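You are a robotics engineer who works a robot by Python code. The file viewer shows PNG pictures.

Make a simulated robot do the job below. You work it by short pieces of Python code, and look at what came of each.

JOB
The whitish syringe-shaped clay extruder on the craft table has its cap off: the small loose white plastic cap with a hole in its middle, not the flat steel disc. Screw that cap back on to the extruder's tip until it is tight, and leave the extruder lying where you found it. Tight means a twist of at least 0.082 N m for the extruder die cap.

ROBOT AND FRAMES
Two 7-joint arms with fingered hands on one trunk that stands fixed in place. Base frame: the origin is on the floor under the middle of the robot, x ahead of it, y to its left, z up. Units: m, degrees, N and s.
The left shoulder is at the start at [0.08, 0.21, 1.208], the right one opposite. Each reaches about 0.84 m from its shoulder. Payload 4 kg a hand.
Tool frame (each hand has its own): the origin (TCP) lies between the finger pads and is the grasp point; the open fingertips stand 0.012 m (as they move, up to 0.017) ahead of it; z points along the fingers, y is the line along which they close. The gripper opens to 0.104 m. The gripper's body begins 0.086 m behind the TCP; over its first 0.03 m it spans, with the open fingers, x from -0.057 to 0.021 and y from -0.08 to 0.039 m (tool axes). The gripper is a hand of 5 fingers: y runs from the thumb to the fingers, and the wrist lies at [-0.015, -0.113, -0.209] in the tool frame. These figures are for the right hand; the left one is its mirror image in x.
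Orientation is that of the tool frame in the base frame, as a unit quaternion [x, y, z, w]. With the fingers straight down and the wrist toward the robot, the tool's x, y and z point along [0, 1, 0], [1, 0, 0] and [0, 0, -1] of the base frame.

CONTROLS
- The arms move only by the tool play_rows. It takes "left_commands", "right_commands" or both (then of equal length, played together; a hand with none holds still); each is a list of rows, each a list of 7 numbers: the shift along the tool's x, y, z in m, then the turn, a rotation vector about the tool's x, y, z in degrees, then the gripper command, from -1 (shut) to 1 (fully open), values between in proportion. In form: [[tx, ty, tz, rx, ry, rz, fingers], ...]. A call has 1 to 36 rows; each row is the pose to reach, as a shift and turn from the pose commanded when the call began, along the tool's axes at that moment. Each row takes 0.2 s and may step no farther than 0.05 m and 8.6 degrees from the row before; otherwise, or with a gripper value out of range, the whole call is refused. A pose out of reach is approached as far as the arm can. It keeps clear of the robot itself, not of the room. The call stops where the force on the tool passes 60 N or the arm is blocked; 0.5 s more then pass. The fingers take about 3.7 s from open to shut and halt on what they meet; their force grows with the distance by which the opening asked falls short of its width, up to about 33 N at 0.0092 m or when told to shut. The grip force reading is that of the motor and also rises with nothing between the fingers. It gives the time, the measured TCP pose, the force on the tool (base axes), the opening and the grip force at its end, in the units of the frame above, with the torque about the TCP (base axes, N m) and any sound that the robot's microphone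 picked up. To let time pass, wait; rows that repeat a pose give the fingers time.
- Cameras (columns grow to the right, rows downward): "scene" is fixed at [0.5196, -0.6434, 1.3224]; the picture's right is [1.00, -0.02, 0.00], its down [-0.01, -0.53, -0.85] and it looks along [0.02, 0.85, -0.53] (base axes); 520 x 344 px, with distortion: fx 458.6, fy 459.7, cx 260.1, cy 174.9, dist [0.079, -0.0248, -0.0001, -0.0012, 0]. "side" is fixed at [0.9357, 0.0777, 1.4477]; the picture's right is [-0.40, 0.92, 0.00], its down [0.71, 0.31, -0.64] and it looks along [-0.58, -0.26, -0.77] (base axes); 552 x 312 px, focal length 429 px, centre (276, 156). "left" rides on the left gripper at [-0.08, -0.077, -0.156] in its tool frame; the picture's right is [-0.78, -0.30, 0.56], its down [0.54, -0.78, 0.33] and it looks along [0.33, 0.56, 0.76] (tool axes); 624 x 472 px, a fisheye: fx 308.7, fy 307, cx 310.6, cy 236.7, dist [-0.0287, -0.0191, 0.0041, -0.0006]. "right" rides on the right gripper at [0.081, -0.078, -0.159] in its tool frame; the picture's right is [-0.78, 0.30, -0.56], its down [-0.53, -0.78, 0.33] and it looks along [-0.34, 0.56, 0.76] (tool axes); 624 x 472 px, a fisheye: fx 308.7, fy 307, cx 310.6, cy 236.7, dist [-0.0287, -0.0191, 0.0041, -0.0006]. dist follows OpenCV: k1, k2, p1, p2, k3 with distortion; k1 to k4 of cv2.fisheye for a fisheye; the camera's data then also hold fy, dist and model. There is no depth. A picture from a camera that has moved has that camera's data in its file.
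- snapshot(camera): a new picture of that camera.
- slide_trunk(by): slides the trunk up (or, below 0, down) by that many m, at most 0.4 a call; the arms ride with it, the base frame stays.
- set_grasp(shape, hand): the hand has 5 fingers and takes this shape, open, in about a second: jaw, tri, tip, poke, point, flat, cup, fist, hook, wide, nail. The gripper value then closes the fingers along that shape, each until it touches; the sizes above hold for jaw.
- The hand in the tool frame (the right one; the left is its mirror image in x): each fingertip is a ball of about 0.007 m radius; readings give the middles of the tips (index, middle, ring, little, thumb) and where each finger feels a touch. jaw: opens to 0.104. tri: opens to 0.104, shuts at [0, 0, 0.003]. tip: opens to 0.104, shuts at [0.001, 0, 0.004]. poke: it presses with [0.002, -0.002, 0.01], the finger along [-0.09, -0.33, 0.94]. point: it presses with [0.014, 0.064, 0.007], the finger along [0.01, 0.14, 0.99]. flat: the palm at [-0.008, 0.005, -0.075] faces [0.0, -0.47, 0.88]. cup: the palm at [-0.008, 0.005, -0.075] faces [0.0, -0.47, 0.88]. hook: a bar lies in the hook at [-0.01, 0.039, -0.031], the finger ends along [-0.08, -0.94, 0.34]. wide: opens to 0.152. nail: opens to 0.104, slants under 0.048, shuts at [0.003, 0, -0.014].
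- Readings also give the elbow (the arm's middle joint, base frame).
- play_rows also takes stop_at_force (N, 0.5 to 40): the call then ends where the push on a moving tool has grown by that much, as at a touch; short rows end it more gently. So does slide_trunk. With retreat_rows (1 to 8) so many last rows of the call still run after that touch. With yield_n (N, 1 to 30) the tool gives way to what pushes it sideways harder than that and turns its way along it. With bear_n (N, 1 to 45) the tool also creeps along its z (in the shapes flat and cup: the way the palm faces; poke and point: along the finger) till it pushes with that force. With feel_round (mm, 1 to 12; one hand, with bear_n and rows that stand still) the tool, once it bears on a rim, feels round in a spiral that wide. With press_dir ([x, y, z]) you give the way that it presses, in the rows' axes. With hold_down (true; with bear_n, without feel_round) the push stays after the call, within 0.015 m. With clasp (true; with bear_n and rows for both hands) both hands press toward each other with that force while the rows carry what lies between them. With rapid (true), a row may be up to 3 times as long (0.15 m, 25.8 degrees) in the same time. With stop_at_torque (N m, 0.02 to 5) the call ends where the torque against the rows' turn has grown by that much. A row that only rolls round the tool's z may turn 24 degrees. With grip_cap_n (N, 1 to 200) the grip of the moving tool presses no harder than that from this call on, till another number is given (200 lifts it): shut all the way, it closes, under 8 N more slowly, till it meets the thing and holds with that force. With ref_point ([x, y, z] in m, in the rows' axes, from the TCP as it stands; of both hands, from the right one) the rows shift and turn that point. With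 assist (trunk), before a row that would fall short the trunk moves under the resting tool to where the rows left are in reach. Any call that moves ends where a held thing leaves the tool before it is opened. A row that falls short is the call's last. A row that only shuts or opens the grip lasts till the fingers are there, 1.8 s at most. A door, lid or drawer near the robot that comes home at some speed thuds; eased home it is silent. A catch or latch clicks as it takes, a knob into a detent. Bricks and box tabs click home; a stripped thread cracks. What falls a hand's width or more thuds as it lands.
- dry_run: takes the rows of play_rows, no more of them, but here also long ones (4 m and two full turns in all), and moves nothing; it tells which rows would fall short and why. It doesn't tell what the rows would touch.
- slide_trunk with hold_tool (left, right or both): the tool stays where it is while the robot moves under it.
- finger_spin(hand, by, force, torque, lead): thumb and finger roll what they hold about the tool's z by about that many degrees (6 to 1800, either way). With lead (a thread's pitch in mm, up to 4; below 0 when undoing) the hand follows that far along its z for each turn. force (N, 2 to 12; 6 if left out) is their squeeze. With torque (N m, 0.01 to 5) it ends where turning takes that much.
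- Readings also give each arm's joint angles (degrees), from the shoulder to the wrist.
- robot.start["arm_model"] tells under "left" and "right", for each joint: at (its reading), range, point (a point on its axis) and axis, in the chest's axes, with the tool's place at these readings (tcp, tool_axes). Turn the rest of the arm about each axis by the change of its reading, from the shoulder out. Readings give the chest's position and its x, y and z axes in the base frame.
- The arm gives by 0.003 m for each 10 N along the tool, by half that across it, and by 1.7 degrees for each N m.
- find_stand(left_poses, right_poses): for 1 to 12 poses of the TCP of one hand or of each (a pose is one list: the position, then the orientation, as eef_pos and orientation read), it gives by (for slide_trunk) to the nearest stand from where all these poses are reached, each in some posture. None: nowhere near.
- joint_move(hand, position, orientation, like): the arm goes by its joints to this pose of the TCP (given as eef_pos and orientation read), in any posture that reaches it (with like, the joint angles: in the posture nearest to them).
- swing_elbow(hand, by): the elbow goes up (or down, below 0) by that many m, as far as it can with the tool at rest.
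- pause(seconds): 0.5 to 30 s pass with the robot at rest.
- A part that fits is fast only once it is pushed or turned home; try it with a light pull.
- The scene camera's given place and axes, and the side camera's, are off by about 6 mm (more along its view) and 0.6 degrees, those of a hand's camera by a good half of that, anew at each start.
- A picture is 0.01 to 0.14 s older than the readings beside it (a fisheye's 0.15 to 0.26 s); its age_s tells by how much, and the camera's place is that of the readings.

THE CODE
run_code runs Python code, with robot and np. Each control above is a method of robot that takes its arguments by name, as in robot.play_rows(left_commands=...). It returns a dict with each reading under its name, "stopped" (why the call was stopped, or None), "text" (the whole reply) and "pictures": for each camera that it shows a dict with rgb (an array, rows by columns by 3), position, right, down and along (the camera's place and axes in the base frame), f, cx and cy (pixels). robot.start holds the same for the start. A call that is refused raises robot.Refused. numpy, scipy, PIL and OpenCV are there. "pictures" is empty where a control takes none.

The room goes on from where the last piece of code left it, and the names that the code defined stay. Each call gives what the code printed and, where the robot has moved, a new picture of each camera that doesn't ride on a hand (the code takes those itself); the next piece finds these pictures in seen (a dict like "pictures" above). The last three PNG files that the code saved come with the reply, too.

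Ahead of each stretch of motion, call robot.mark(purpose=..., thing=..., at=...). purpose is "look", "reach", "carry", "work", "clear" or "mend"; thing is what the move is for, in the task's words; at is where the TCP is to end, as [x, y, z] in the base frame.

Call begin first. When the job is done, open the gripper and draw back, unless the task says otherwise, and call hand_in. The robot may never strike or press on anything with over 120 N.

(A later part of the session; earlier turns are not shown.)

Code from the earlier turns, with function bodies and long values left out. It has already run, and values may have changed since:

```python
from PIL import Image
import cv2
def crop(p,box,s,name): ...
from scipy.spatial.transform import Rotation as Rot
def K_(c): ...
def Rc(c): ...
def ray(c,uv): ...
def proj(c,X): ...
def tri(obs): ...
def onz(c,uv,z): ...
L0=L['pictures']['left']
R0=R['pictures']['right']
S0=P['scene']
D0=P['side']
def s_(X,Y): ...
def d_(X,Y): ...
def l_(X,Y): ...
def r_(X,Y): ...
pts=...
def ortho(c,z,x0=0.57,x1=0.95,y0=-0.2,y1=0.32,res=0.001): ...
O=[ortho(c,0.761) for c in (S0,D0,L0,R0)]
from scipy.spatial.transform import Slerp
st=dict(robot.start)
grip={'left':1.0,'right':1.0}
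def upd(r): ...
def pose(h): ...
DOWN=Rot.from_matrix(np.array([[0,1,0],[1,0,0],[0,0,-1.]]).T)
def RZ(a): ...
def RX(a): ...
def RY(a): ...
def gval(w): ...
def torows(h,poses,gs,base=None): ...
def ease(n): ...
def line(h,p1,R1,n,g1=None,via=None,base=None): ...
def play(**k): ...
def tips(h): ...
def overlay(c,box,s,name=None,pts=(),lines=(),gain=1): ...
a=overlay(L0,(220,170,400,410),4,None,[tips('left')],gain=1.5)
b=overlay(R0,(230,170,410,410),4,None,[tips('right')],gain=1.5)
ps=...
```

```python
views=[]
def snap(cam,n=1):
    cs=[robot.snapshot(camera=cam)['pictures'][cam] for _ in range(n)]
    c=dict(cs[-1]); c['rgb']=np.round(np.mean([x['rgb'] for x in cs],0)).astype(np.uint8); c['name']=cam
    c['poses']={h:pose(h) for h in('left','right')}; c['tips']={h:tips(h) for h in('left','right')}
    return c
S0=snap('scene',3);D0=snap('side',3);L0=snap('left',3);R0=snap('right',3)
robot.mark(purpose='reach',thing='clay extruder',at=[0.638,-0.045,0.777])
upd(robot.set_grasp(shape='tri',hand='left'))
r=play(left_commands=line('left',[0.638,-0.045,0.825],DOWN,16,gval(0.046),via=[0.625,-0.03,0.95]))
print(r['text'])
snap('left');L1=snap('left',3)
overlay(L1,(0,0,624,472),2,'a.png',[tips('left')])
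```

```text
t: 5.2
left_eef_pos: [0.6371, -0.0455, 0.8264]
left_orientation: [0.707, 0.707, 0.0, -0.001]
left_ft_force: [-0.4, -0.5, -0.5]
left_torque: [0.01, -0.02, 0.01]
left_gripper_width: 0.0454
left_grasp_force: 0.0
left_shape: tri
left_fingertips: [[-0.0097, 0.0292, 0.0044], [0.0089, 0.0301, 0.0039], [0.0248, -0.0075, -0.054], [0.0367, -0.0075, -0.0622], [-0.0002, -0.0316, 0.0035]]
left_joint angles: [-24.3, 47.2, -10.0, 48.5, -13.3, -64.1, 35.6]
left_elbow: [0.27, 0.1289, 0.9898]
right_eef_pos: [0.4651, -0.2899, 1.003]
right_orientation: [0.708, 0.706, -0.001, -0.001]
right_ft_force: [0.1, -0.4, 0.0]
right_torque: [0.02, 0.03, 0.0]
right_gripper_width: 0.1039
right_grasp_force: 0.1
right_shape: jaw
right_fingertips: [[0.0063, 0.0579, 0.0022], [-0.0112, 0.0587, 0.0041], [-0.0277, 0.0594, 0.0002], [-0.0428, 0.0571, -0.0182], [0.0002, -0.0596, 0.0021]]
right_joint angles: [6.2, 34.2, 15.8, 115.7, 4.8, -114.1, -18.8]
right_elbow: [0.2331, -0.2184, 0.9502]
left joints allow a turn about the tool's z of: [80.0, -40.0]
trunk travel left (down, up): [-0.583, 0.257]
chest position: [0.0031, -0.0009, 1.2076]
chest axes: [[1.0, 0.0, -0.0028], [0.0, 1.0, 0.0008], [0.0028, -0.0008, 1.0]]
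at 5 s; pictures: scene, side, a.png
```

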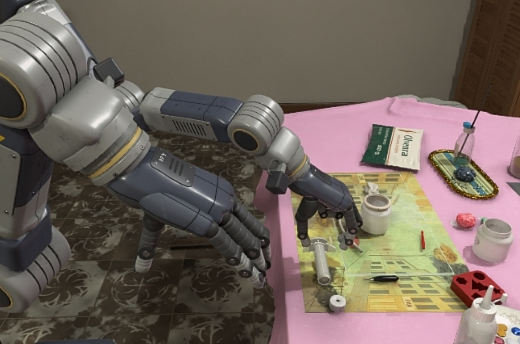

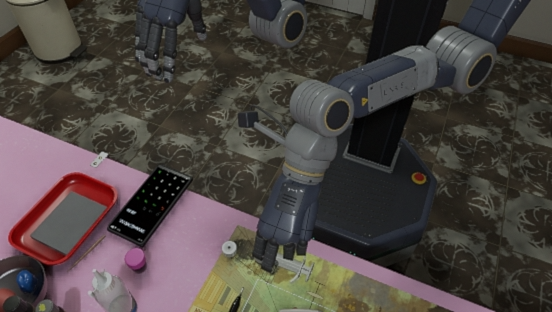

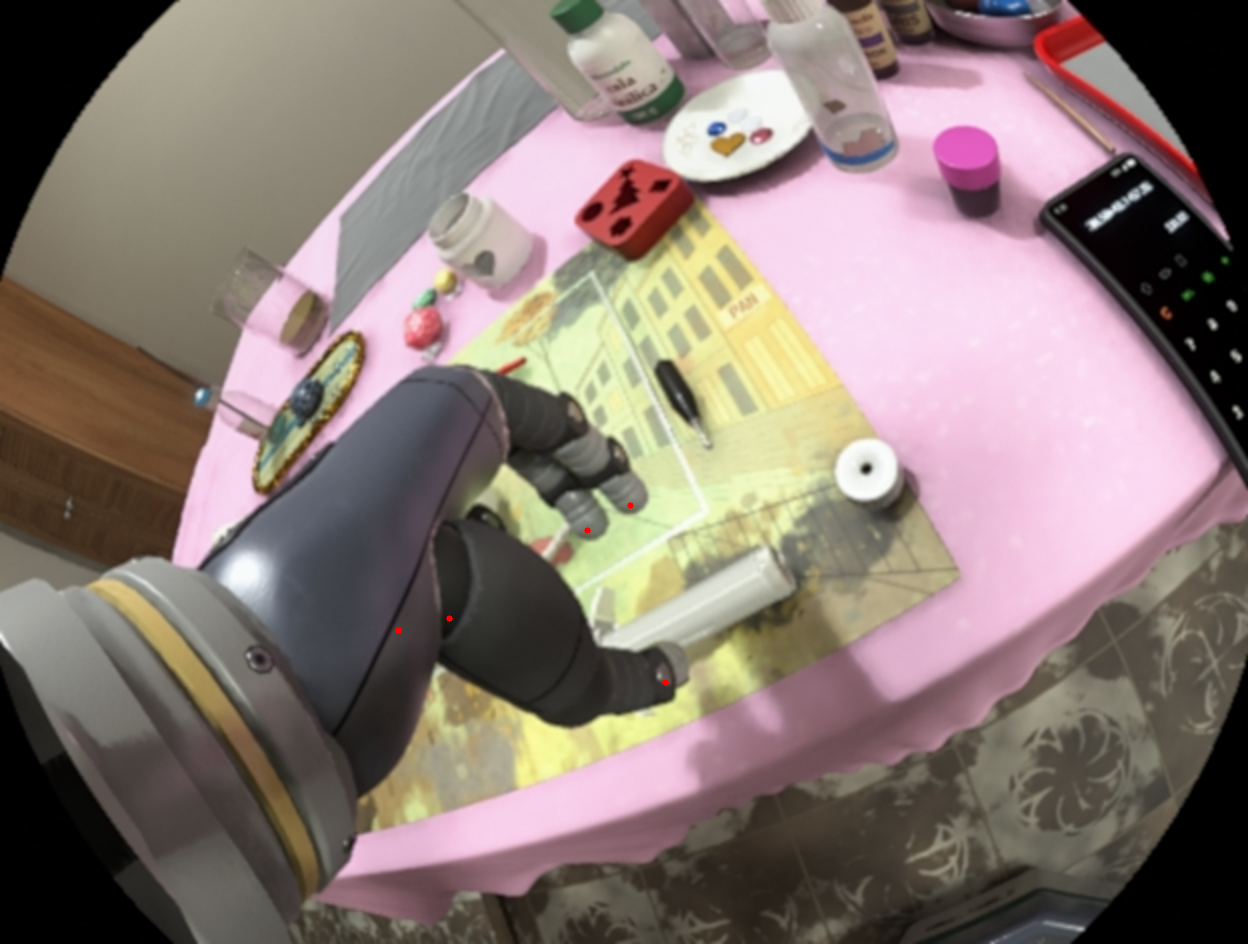

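```python
from scipy.optimize import least_squares
names=['scene','side','left','right']
cal={n:np.zeros(6) for n in names}; ZM=0.761
def cc(c,cal_=None):
    e=(cal_ or cal)[c['name']]; d=dict(c); M=Rc(c)
    U,_,Vt=np.linalg.svd(M); M=U@Vt
    d['position']=np.array(c['position'])+M@e[:3]
    M2=M@Rot.from_rotvec(e[3:]).as_matrix()
    d['right'],d['down'],d['along']=M2.T
    return d
def rays(c,uv):
    p=np.array(uv,float).reshape(-1,1,2)
    if c.get('model')=='fisheye': n=cv2.fisheye.undistortPoints(p,K_(c),np.array(c['dist'],float))
    else: n=cv2.undistortPoints(p,K_(c),np.array(c.get('dist',np.zeros(5)),float))
    n=n.reshape(-1,2); d=np.c_[n,np.ones(len(n))]; return d/np.linalg.norm(d,axis=1)[:,None]
def prep(im,s1,s2):
    g=im.astype(np.float32); g=np.log(g+20); return cv2.GaussianBlur(g,(0,0),s1)-cv2.GaussianBlur(g,(0,0),s2)
def match(a,b,plane,srch,thr=0.8):
    if plane=='mat': z=ZM;box=(0.57,0.93,-0.19,0.32);res=0.001;h=16;stp=14
    else: z=0;box=(-0.5,1.2,-1.2,1.6);res=0.005;h=16;stp=20
    A,B=cc(a),cc(b); oa,ob=ortho(A,z,*box,res),ortho(B,z,*box,res)
    va,vb=oa.sum(2)>25,ob.sum(2)>25
    ga,gb=prep(oa,1.5,7),prep(ob,1.5,7); out=[]
    m=h+srch
    for i in range(m,ga.shape[0]-m,stp):
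        for j in range(m,ga.shape[1]-m,stp):
            if not(va[i-h:i+h+1,j-h:j+h+1].all() and vb[i-m:i+m+1,j-m:j+m+1].all()): continue
            t=ga[i-h:i+h+1,j-h:j+h+1]
            gy,gx=np.gradient(t.mean(2)); ev=np.linalg.eigvalsh([[(gx*gx).mean(),(gx*gy).mean()],[(gx*gy).mean(),(gy*gy).mean()]])
            if ev[0]<0.2*ev[1]: continue
            s=cv2.matchTemplate(gb[i-m:i+m+1,j-m:j+m+1],t,cv2.TM_CCOEFF_NORMED)
            y,x=np.unravel_index(s.argmax(),s.shape)
            if s[y,x]<thr or min(x,y)==0 or max(x,y)==2*srch: continue
            dx=x-srch+0.5*(s[y,x-1]-s[y,x+1])/(s[y,x-1]-2*s[y,x]+s[y,x+1]); dy=y-srch+0.5*(s[y-1,x]-s[y+1,x])/(s[y-1,x]-2*s[y,x]+s[y+1,x])
            Xa=[box[0]+j*res,box[3]-i*res,z]; Xb=[box[0]+(j+dx)*res,box[3]-(i+dy)*res,z]
            if plane=='mat' and any(q[0]<Xa[0]<q[1] and q[2]<Xa[1]<q[3] for q in excl): continue
            out.append((*proj(A,Xa)[0],*proj(B,Xb)[0]))
    if len(out)<4: return None
    out=np.array(out); return dict(a=a,b=b,plane=plane,ra=rays(a,out[:,:2]),rb=rays(b,out[:,2:]))
excl=[(0.612,0.675,-0.1,0.05),(0.59,0.69,-0.03,0.05),(0.625,0.69,-0.16,-0.095),(0.695,0.78,-0.1,-0.05),(0.675,0.73,-0.02,0.17),(0.715,0.87,0.02,0.25),(0.82,0.87,-0.02,0.07),(0.83,1,-0.2,-0.04)]
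ptobs=[]  # (view, uv, X, sigma px)
def ba(ms):
    global cal,ZM
    def f(x,det=False):
        c={n:x[6*i:6*i+6] for i,n in enumerate(names)}; out=[]
        for m in ms:
            A,B=cc(m['a'],c),cc(m['b'],c); z=x[24] if m['plane']=='mat' else 0
            da=m['ra']@Rc(A).T; db=m['rb']@Rc(B).T
            ta=(z-A['position'][2])/da[:,2]; tb=(z-B['position'][2])/db[:,2]
            e=(A['position']+da*ta[:,None]-B['position']-db*tb[:,None])[:,:2]
            sig=0.4*np.hypot(ta/A['f']/np.sqrt(abs(da[:,2])),tb/B['f']/np.sqrt(abs(db[:,2])))
            out.append((e/sig[:,None]).ravel())
        if det: return out
        for v,uv,X,s in ptobs: out.append((proj(cc(v,c),X)[0]-uv)/s)
        for n in names:
            k=1 if n in('scene','side') else 0.55
            out.append(c[n]/(k*np.array([.004,.004,.007,.007,.007,.007])))
        return np.concatenate(out)
    x0=np.r_[np.concatenate([cal[n] for n in names]),ZM]
    s=least_squares(f,x0,loss='cauchy',f_scale=1.5,x_scale=0.003)
    cal={n:s.x[6*i:6*i+6] for i,n in enumerate(names)}; ZM=s.x[24]
    sd=np.sqrt(np.diag(np.linalg.inv(s.jac.T@s.jac)))
    print('ZM',ZM,sd[24]); 
    for i,n in enumerate(names): print(n,cal[n],sd[6*i:6*i+6])
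    print([(m['a']['name'][:2]+m['b']['name'][:2],m['plane'][0],len(e)//2,round(float(np.median(abs(e))),2)) for m,e in zip(ms,f(s.x,True))])
import itertools,time
views=[S0,D0,L0,R0,L1]
def calib(srchs):
    for s in srchs:
        ms=[m for a,b in itertools.combinations(views,2) for pl in('mat','floor') for m in [match(a,b,pl,s,0.75)] if m]
        ba(ms)
t=time.time(); calib([14,4]); print(time.time()-t)
```

```text
ZM 0.7604004804762954 0.0021417532905105936
scene [ 0.006  -0.0016 -0.0082  0.0022 -0.0075  0.0039] [0.0032 0.002  0.0024 0.0007 0.0018 0.0006]
side [ 0.0003  0.0254 -0.0062  0.0264  0.0049 -0.0084] [0.0031 0.0061 0.0022 0.007  0.004  0.0021]
left [-0.0004  0.0001 -0.0058  0.0009  0.0053 -0.0056] [0.0018 0.0019 0.0031 0.0011 0.0007 0.0009]
right [-0.0015  0.0024  0.0047  0.0003  0.0001  0.0005] [0.0018 0.0024 0.0028 0.0006 0.0009 0.0015]
[('scsi', 'm', 20, 0.23), ('scle', 'm', 209, 0.16), ('scle', 'f', 4, 0.89), ('scri', 'm', 208, 0.2), ('scle', 'm', 84, 0.28), ('sile', 'm', 24, 0.21), ('siri', 'm', 39, 0.29), ('sile', 'm', 20, 0.34), ('leri', 'm', 175, 0.16), ('leri', 'f', 32, 0.26), ('lele', 'm', 83, 0.36), ('lele', 'f', 9, 0.38), ('rile', 'm', 73, 0.22), ('rile', 'f', 9, 0.46)]
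ZM 0.761660669147654 0.0016648941618285788
scene [ 0.0064 -0.0016 -0.0089  0.0026 -0.0103  0.0032] [0.003  0.0018 0.0021 0.0006 0.0015 0.0005]
side [ 0.0053  0.0108 -0.004   0.0104 -0.0012 -0.0056] [0.0039 0.0043 0.002  0.0044 0.0044 0.0019]
left [-0.0004  0.0001 -0.0081 -0.0013  0.0066 -0.0075] [0.0019 0.0018 0.0026 0.001  0.0006 0.0008]
right [-0.0001  0.003   0.0025 -0.0001  0.0002 -0.0023] [0.0016 0.0025 0.0023 0.0005 0.0008 0.0013]
[('scsi', 'm', 51, 0.3), ('scle', 'm', 226, 0.16), ('scle', 'f', 8, 0.51), ('scri', 'm', 237, 0.21), ('scle', 'm', 100, 0.32), ('sile', 'm', 45, 0.28), ('siri', 'm', 47, 0.36), ('sile', 'm', 29, 0.43), ('leri', 'm', 204, 0.16), ('leri', 'f', 34, 0.3), ('lele', 'm', 94, 0.37), ('lele', 'f', 18, 0.54), ('rile', 'm', 83, 0.18), ('rile', 'f', 18, 0.63)]
11.492948293685913
at 5 s; pictures: none, as the robot has not moved
```

```python
def circ(X,n,r,k=48):
    n=np.array(n,float);n/=np.linalg.norm(n); a=np.cross(n,[0.3,0.5,0.8]);a/=np.linalg.norm(a);b=np.cross(n,a)
    t=np.linspace(0,2*np.pi,k); return np.array(X)+r*(np.outer(np.cos(t),a)+np.outer(np.sin(t),b))
def balls(c,T,r=0.0075): return [circ(X,X-c['position'],r) for X in T]
S1=snap('scene',3);D1=snap('side',3)
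T=tips('left')[[0,1,4]]
a=overlay(L1,(260,200,370,370),6,None,[T],balls(L1,T)); b=overlay(cc(L1),(260,200,370,370),6,None,[T],balls(L1,T))
Image.fromarray(np.hstack([a,b])).save('a.png')
a=overlay(S1,(285,195,370,290),8,None,[T],balls(S1,T)); b=overlay(cc(S1),(285,195,370,290),8,None,[T],balls(S1,T))
Image.fromarray(np.hstack([a,b])).save('b.png')
overlay(L1,(285,200,485,350),7,'c.png')
```

```text
at 5 s; pictures: a.png, b.png, c.png
```

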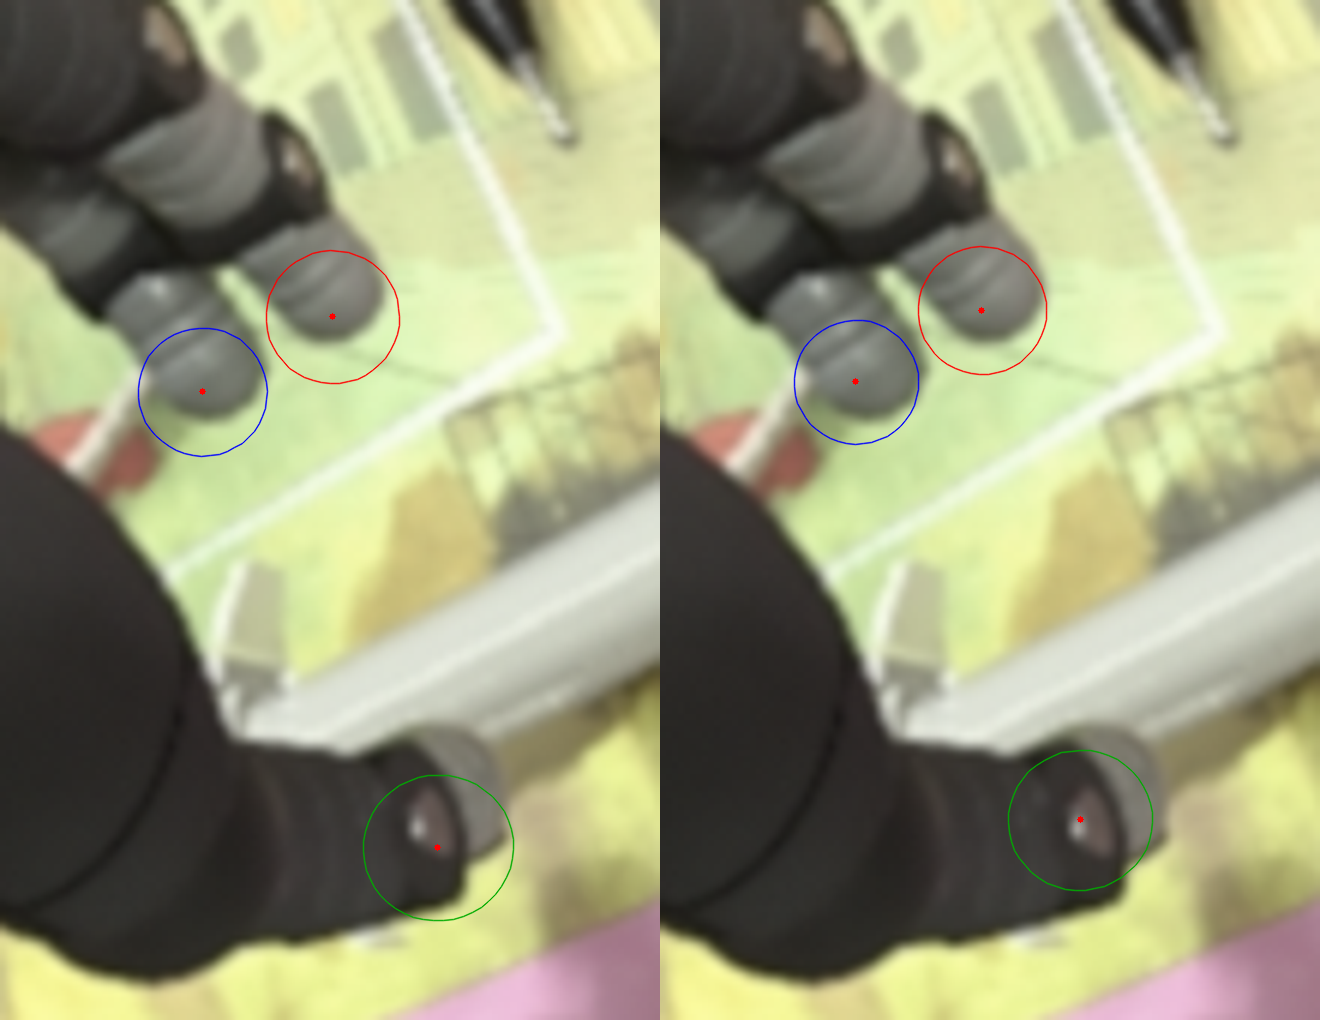

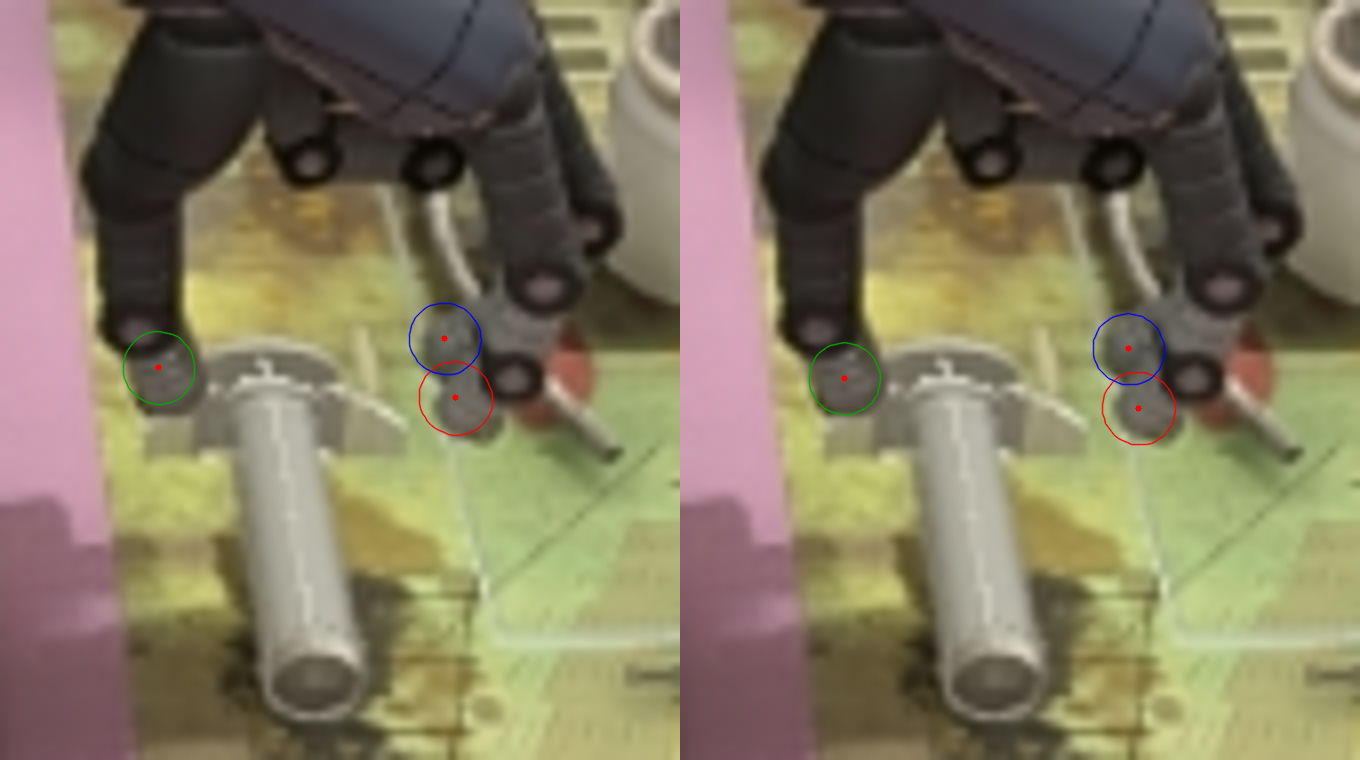

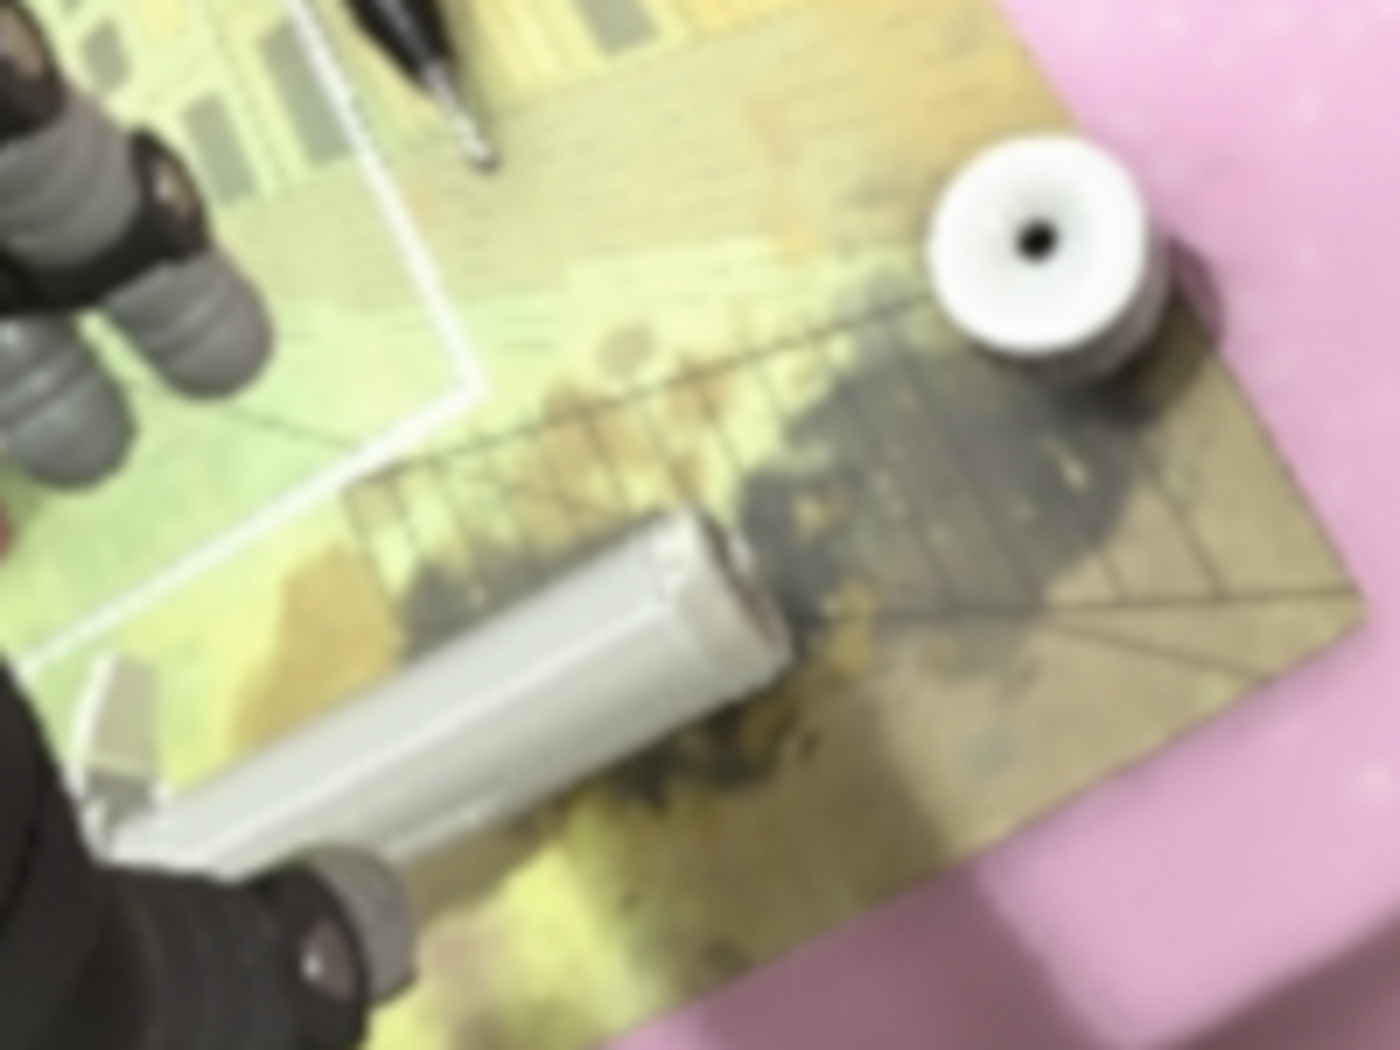

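```python
def px(box,s,X,Y): return np.array([box[0]+X/s-.5,box[1]+Y/s-.5])
ptobs=[(L1,px((260,200),6,*u),X,1.3) for u,X in zip([(328,287),(207,362),(440,792)],T)]
ptobs+=[(S1,px((285,195),8,*u),X,0.7) for u,X in zip([(472,411),(456,350),(171,383)],T)]
calib([4])
def tri2(obs): return tri([(cc(c),uv) for c,uv in obs])
def l1_(X,Y): return (L1,px((285,200),7,X,Y))
pts={'hole':[s_(463,724),d_(234,217),l_(648,177),r_(744,480),l1_(1037,240)],
'corner':[s_(203,820),d_(305,40),l_(848,372),r_(622,745),l1_(1372,617)],
'tip':[s_(353,565),r_(508,413),l1_(738,585)],
'plunger':[s_(302,255),d_(880,418),l_(120,628),r_(160,160)],
'wingnear':[s_(185,325),d_(835,250),l_(300,685),r_(135,305)],
'wingfar':[s_(447,322),d_(725,497),l_(130,440),r_(335,110),l1_(130,658)]}
for k,v in pts.items(): print(k,*tri2(v))
```

```text
ZM 0.7612683310969539 0.0010587891140753484
scene [ 0.0051 -0.0025 -0.0072  0.0025 -0.0109  0.0029] [0.0014 0.0009 0.0014 0.0005 0.0015 0.0005]
side [ 0.0079  0.0123 -0.0034  0.0129 -0.0013 -0.006 ] [0.0034 0.0035 0.001  0.0044 0.0042 0.0018]
left [-0.0014  0.0025 -0.0081 -0.0018  0.0068 -0.0077] [0.0006 0.0006 0.0014 0.001  0.0005 0.0008]
right [-0.0021  0.0031  0.0014 -0.0001 -0.0004 -0.0029] [0.0011 0.0008 0.001  0.0005 0.0007 0.0012]
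[('scsi', 'm', 51, 0.25), ('scle', 'm', 229, 0.17), ('scle', 'f', 9, 0.64), ('scri', 'm', 238, 0.21), ('scle', 'm', 104, 0.33), ('sile', 'm', 52, 0.26), ('siri', 'm', 52, 0.41), ('sile', 'm', 37, 0.41), ('leri', 'm', 211, 0.17), ('leri', 'f', 32, 0.25), ('lele', 'm', 101, 0.38), ('lele', 'f', 19, 0.54), ('rile', 'm', 91, 0.21), ('rile', 'f', 18, 0.56)]
hole [ 0.6488 -0.1288  0.7751] [0.0002, 0.0004, 0.0005, 0.0001, 0.0002]
corner [ 0.5965 -0.1401  0.7612] [0.0002, 0.0005, 0.0006, 0.0004, 0.0003]
tip [ 0.6337 -0.082   0.7717] [0.0003, 0.0005, 0.0006]
plunger [0.634  0.015  0.7738] [0.0003, 0.0002, 0.0001, 0.0003]
wingnear [ 0.6038 -0.0078  0.7746] [0.0014, 0.0012, 0.0004, 0.0005]
wingfar [ 0.6646 -0.0079  0.7751] [0.0014, 0.0008, 0.0013, 0.0017, 0.0014]
at 5 s; pictures: none, as the robot has not moved
```

```python
CAP=np.array([0.6488,-0.1288,0.7751]); TIP0=np.array([0.6337,-0.082,0.7717]); PL0=np.array([0.634,0.015,0.7738])
ax0=(TIP0-PL0)/np.linalg.norm(TIP0-PL0)
def cyl(c,top,ax,r,h):
    ax=np.array(ax,float); top=np.array(top,float); v=top-c['position']; s=np.cross(v,ax); s/=np.linalg.norm(s)
    return [circ(top,ax,r),circ(top-ax*h,ax,r),np.array([top+s*r,top+s*r-ax*h/2,top+s*r-ax*h]),np.array([top-s*r,top-s*r-ax*h/2,top-s*r-ax*h])]
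def both(c): return cyl(c,CAP,[0,0,1],0.013,0.014)+cyl(c,TIP0,ax0,0.0103,0.082)
overlay(cc(L1),(285,200,485,350),7,'a.png',lines=both(cc(L1)))
overlay(cc(S0),(295,230,365,320),12,'b.png',lines=both(cc(S0)))
overlay(cc(D0),(215,230,325,290),12,'c.png',lines=both(cc(D0)))
```

```text
at 5 s; pictures: a.png, b.png, c.png
```

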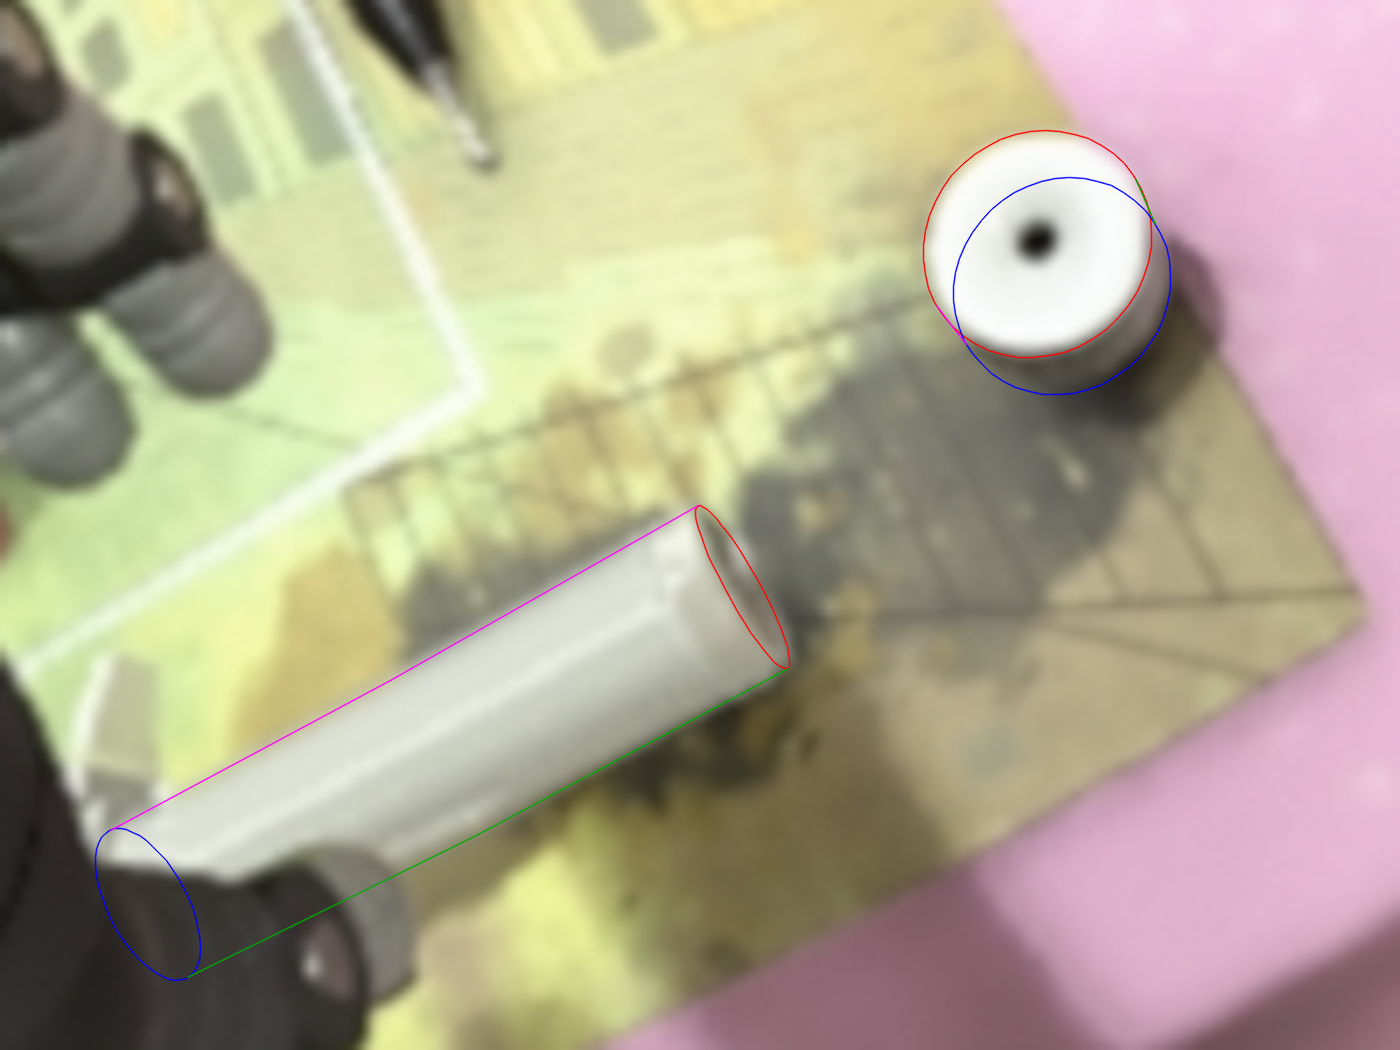

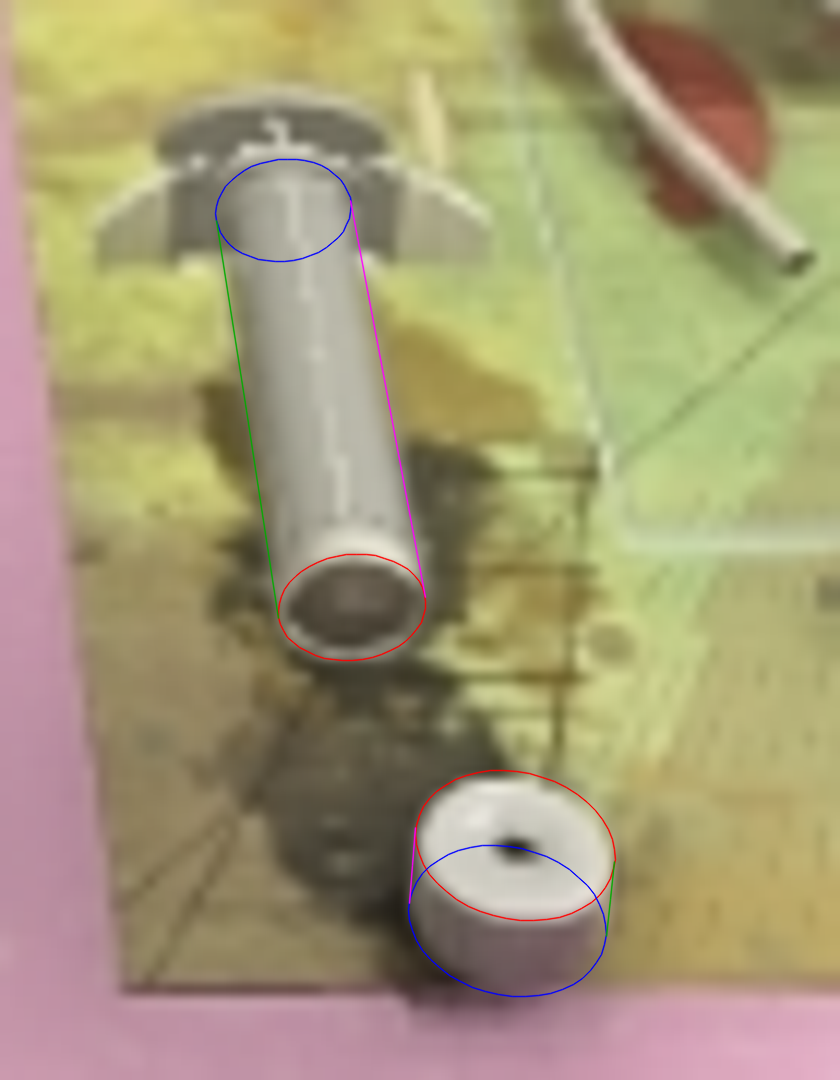

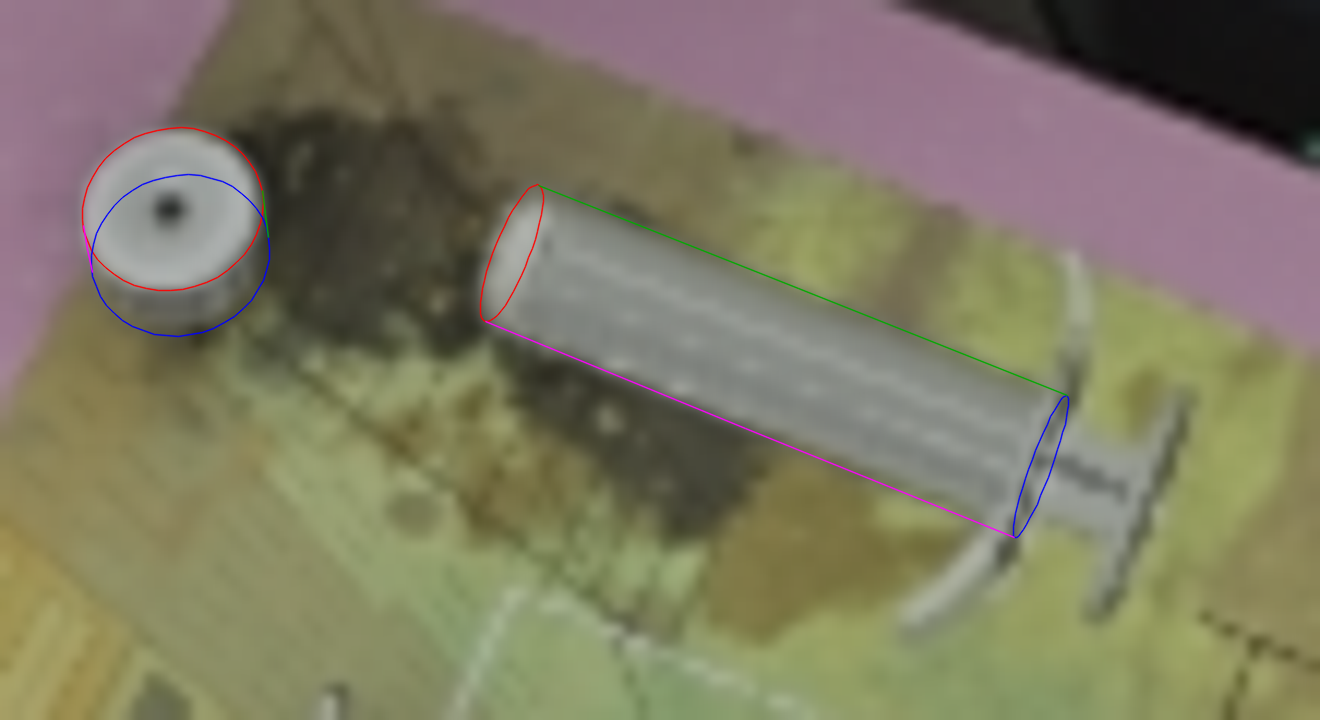

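```python
cmd={'left':(np.array([0.638,-0.045,0.825]),DOWN),'right':pose('right')}
def brief(r,hs=('left','right')):
    print('t',r['t'],'stopped',r['stopped'])
    for l in r['text'].split('\n'):
        if any(w in l for w in('elbow','chest','trunk travel','_shape')): continue
        if l.startswith('t:'): continue
        if (l.startswith('left') and 'left' not in hs) or (l.startswith('right') and 'right' not in hs): continue
        print('  ',l)
robot.mark(purpose='reach',thing='clay extruder',at=[0.6345,-0.040,0.776])
r=play(left_commands=line('left',[0.6345,-0.040,0.776],DOWN,8,gval(0.036)),stop_at_force=6)
brief(r,['left'])
if not r['stopped'] and np.linalg.norm(pose('left')[0]-[0.6345,-0.040,0.776])<0.002:
    r=play(left_commands=[[0,0,0,0,0,0,-1]]*2,grip_cap_n=22)
    brief(r,['left'])
snap('left');L2=snap('left',3); S2=snap('scene',2)
overlay(cc(L2),(270,190,500,370),6,'a.png',[tips('left')],lines=both(cc(L2)))
overlay(cc(S2),(285,220,365,320),10,'b.png',[tips('left')],lines=both(cc(S2)))
```

```text
t 7.7 stopped None
   left_eef_pos: [0.6352, -0.0407, 0.7761]
   left_orientation: [0.707, 0.707, 0.0, -0.001]
   left_ft_force: [0.1, 0.5, 0.5]
   left_torque: [-0.03, 0.0, -0.02]
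   left_gripper_width: 0.0363
   left_grasp_force: 0.1
   left_fingertips: [[-0.0085, 0.0258, 0.0042], [0.0098, 0.0248, 0.0036], [0.0248, -0.0075, -0.054], [0.0367, -0.0075, -0.0622], [0.0001, -0.026, 0.0026]]
   left_joint angles: [-24.1, 45.0, -10.3, 42.8, -14.6, -56.5, 38.2]
   left joints allow a turn about the tool's z of: [70.0, -40.0]
t 9.6 stopped None
   left_eef_pos: [0.6351, -0.0408, 0.7765]
   left_orientation: [0.707, 0.707, -0.001, 0.0]
   left_ft_force: [-0.2, -0.3, 1.7]
   left_mean force: [-0.16, -0.26, 0.28]
   left_torque: [-0.01, 0.02, 0.02]
   left_gripper_width: 0.0132
   left_grasp_force: 22.2
   left_fingertips: [[-0.0081, 0.0113, 0.0032], [0.0085, 0.0129, 0.0032], [0.025, -0.0078, -0.0619], [0.0361, -0.0073, -0.0661], [0.0001, -0.0174, 0.0032]]
   left_touch: [[-0.0069, 0.0079, 0.0039], [0.0084, 0.0098, 0.0043], -, -, [-0.0006, -0.0133, 0.0042]]
   left_joint angles: [-24.1, 45.0, -10.3, 42.9, -14.6, -56.5, 38.1]
   left joints allow a turn about the tool's z of: [70.0, -40.0]
at 10 s; pictures: scene, side, a.png, b.png
```

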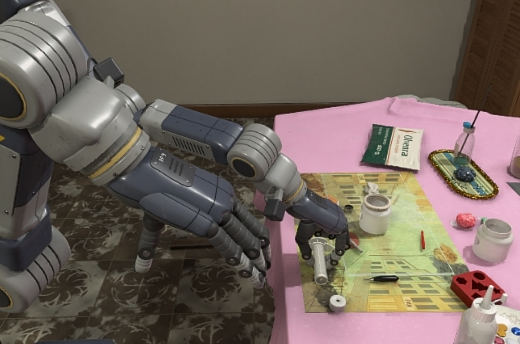

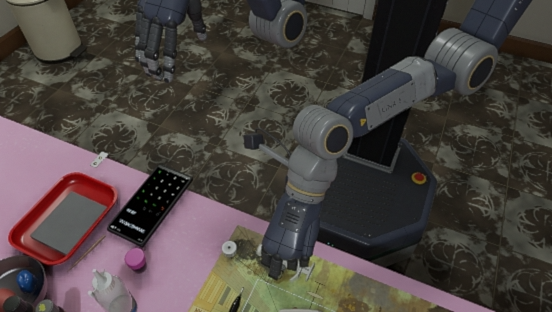

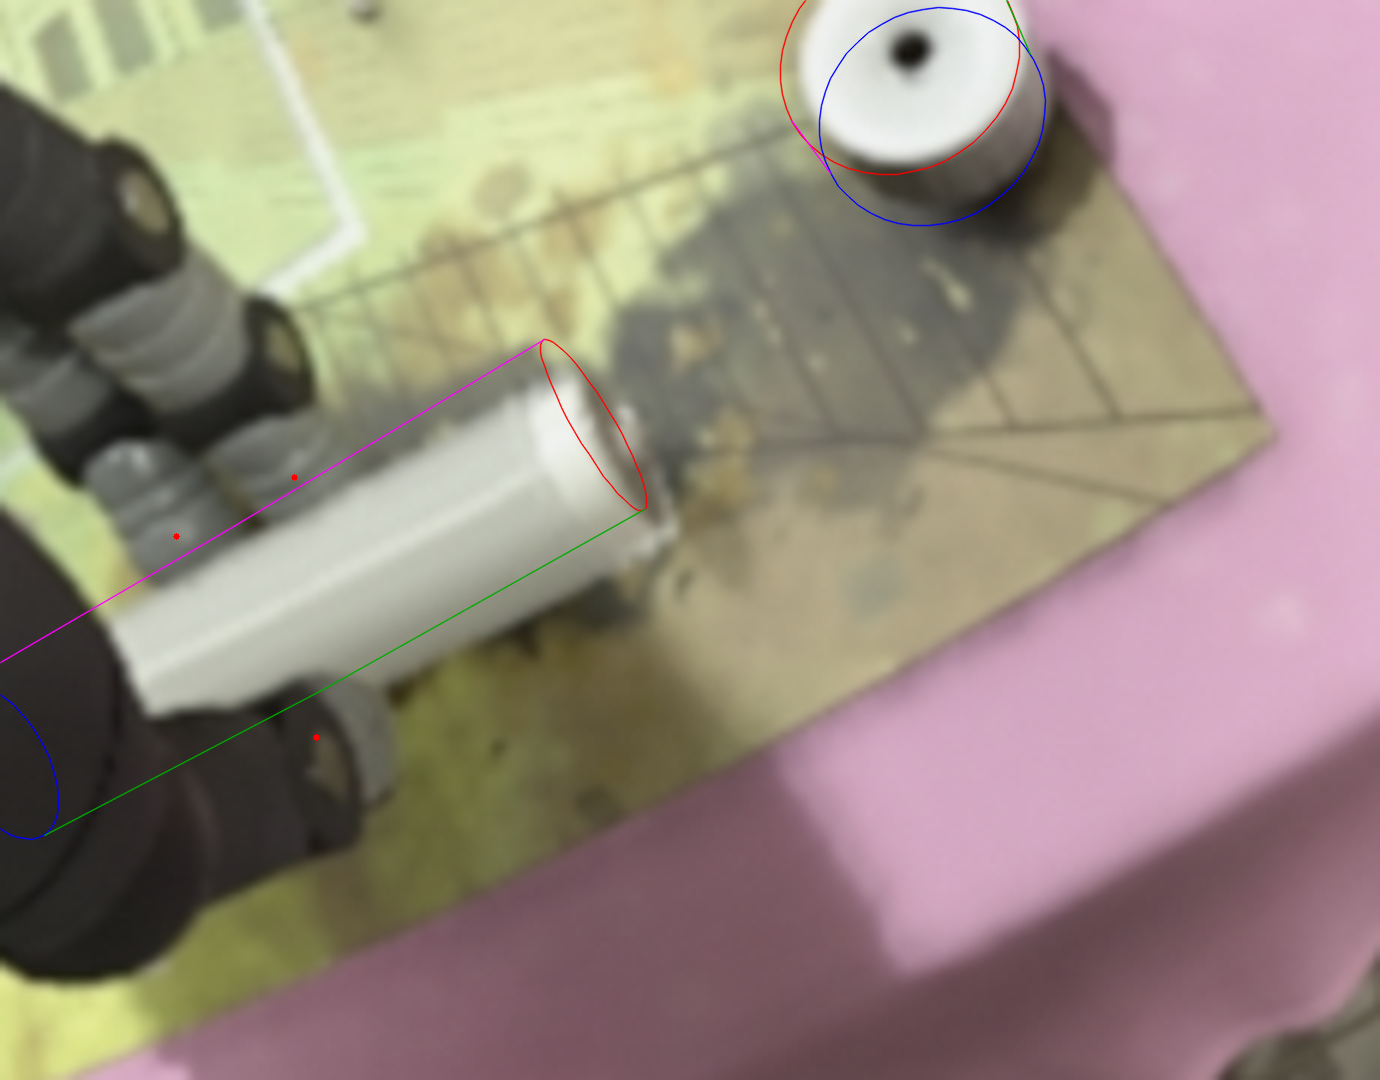

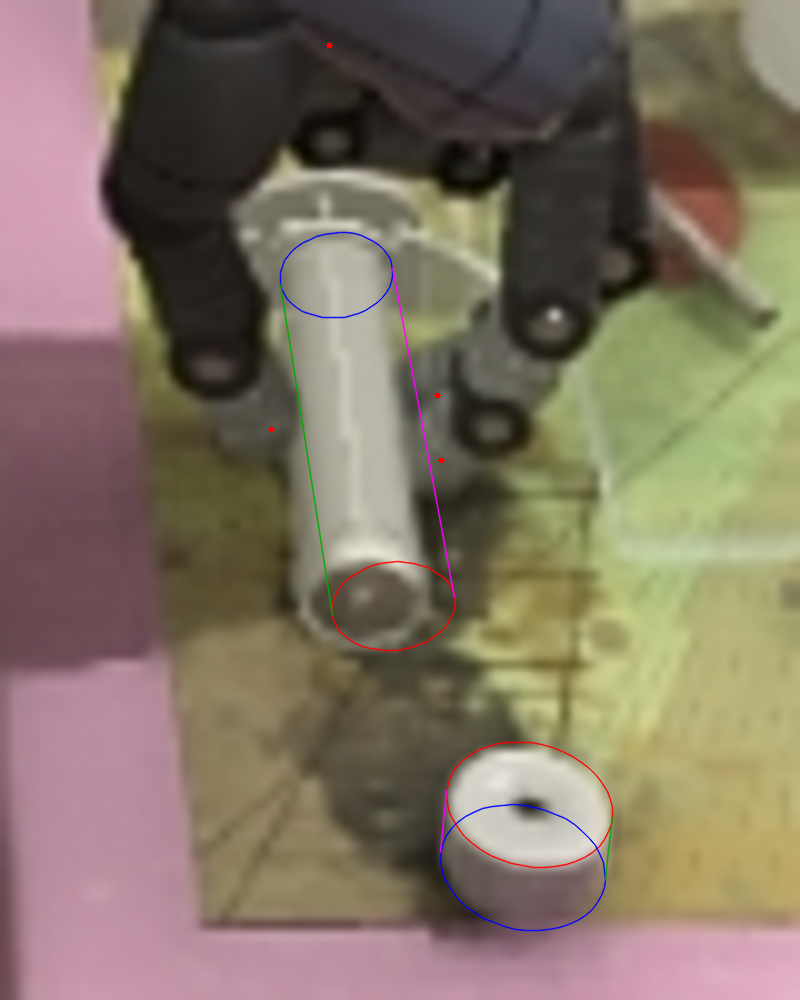

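```python
GRASP_L=pose('left')
views.append(L2)
tp,_=tri2([(S2,px((285,220),10,365,607)),(L2,px((270,190),6,623,455))]); print(tp,_)
axw=tp-np.array([0.6327,0.015,0.7738]); axw/=np.linalg.norm(axw); axt=GRASP_L[1].inv().apply(axw); print(axt, GRASP_L[1].inv().apply(tp-GRASP_L[0]))
def align(a,b):
    a=np.array(a,float)/np.linalg.norm(a);b=np.array(b,float)/np.linalg.norm(b);v=np.cross(a,b);n=np.linalg.norm(v)
    return Rot.from_rotvec(v/max(n,1e-12)*np.arctan2(n,a@b))
UP=RZ(40)*RX(-90)*DOWN; UP=align(UP.apply(axt),[0,0,1])*UP
WL=np.array([0.59,0.04,0.87]); n=22
s=np.clip(ease(n),0,1); p0,Q0=pose('left'); via=np.array([0.635,-0.04,0.885])
sl=Slerp([0,1],Rot.concatenate([Q0,UP])); sr=np.r_[np.zeros(3),np.clip(ease(n-3),0,1)]
PL=[((1-a)**2*p0+2*a*(1-a)*via+a*a*WL,sl(b)) for a,b in zip(s,sr)]
RC=RZ(15)*DOWN; p0,Q0=pose('right'); via=np.array([0.63,-0.16,0.95]); HR=np.array([0.6488,-0.1288,0.815])
sl=Slerp([0,1],Rot.concatenate([Q0,RC]))
PR=[((1-a)**2*p0+2*a*(1-a)*via+a*a*HR,sl(a)) for a in s]
kR=np.array([[0,0,0],[0.081,-0.078,-0.159],[-0.015,-0.113,-0.209],[0,0.06,0],[0,-0.06,0],[0,0,-0.09],[-.015,-.06,-.14]]); kL=np.r_[kR*[-1,1,1],[[-0.042,0,0],[0.057,0,0]]]
print([round(float(np.linalg.norm((a[0]+a[1].apply(kL))[:,None]-(b[0]+b[1].apply(kR))[None],axis=2).min()),3) for a,b in zip(PL,PR)])
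print([round(float((a[0]+a[1].apply(kL))[:,2].min()),3) for a in PL])
rowsL=torows('left',PL,[-1]*n); gs=[1+(gval(0.044)-1)*min(1,(i+1)/16) for i in range(n)]; rowsR=torows('right',PR,gs)
print(robot.dry_run(left_commands=rowsL,right_commands=rowsR)['text'])
```

```text
[ 0.6286 -0.0836  0.773 ] [0.0002, 0.0002]
[-0.9991 -0.0418  0.01  ] [-0.0428 -0.0065  0.0036]
[0.176, 0.166, 0.155, 0.147, 0.142, 0.143, 0.144, 0.151, 0.137, 0.123, 0.117, 0.118, 0.126, 0.133, 0.139, 0.139, 0.141, 0.14, 0.136, 0.133, 0.128, 0.125]
[0.781, 0.786, 0.792, 0.798, 0.803, 0.808, 0.812, 0.816, 0.818, 0.82, 0.821, 0.821, 0.821, 0.82, 0.819, 0.818, 0.817, 0.816, 0.815, 0.814, 0.814, 0.813]
every row is in reach
left fingertips at the last pose, as now bent (base frame): [[0.601, 0.045, 0.878], [0.601, 0.046, 0.86], [0.544, 0.083, 0.844], [0.54, 0.086, 0.833], [0.578, 0.027, 0.871]]
right fingertips at the last pose, as now bent (base frame): [[0.702, -0.108, 0.813], [0.708, -0.124, 0.812], [0.712, -0.14, 0.816], [0.714, -0.155, 0.835], [0.591, -0.144, 0.813]]
at 10 s; pictures: scene, side
```

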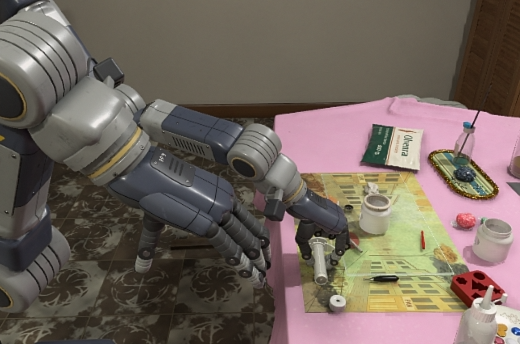

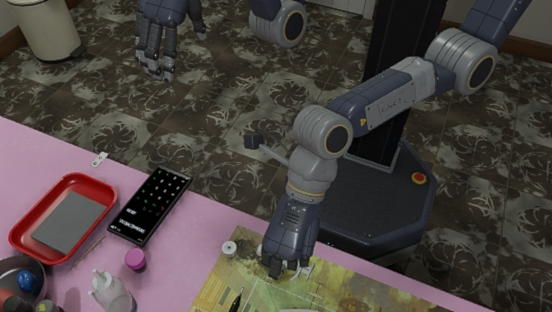

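```python
robot.mark(purpose='carry',thing='clay extruder',at=WL.tolist())
r=play(left_commands=rowsL); brief(r,['left'])
snap('left');L3=snap('left',3); S3=snap('scene',3); D3=snap('side',3); R3=snap('right',3)
tipT=GRASP_L[1].inv().apply(tp-GRASP_L[0])
def ext(): 
    p,Q=pose('left'); return p+Q.apply(tipT),Q.apply(axt)
def around(c,X,w,h,s,name=None,**k):
    c=cc(c); u=np.round(proj(c,X)[0]).astype(int); box=(u[0]-w//2,u[1]-h//2,u[0]+w//2,u[1]+h//2); print(c['name'],box[:2],s)
    if callable(k.get('lines')): k['lines']=k['lines'](c)
    return overlay(c,box,s,name,**k)
X,A=ext(); print(X,A)
f=lambda c:cyl(c,X,A,0.0105,0.082)
around(L3,X-A*0.03,200,160,6,'a.png',lines=f)
Image.fromarray(np.hstack([around(S3,X-A*0.04,70,80,10,lines=f),around(D3,X-A*0.04,70,80,10,lines=f)])).save('b.png')
overlay(cc(R3),(0,0,624,472),2,'c.png',lines=f(cc(R3)))
```

```text
t 14.5 stopped None
   left_eef_pos: [0.5887, 0.0395, 0.8693]
   left_orientation: [0.286, 0.641, -0.314, 0.639]
   left_ft_force: [0.2, 0.4, -1.0]
   left_torque: [0.0, 0.02, 0.02]
   left_gripper_width: 0.0112
   left_grasp_force: 22.2
   left_fingertips: [[-0.0122, 0.0099, 0.0043], [0.0085, 0.0138, 0.0039], [0.0253, -0.0048, -0.0664], [0.0366, -0.0067, -0.071], [-0.0008, -0.0175, 0.0031]]
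   left_touch: [[-0.0119, 0.0071, 0.0067], [0.0086, 0.0093, 0.0037], -, -, [-0.0008, -0.0142, 0.0033]]
   left_joint angles: [17.3, 4.8, -36.9, 72.7, 26.5, 14.1, 69.4]
   left joints allow a turn about the tool's z of: [100.0, 0.0]
[0.5868 0.034  0.9123] [-0.0063  0.0002  1.    ]
left (np.int64(234), np.int64(206)) 6
scene (np.int64(258), np.int64(152)) 10
side (np.int64(301), np.int64(182)) 10
at 14 s; pictures: scene, side, a.png, b.png, c.png
```

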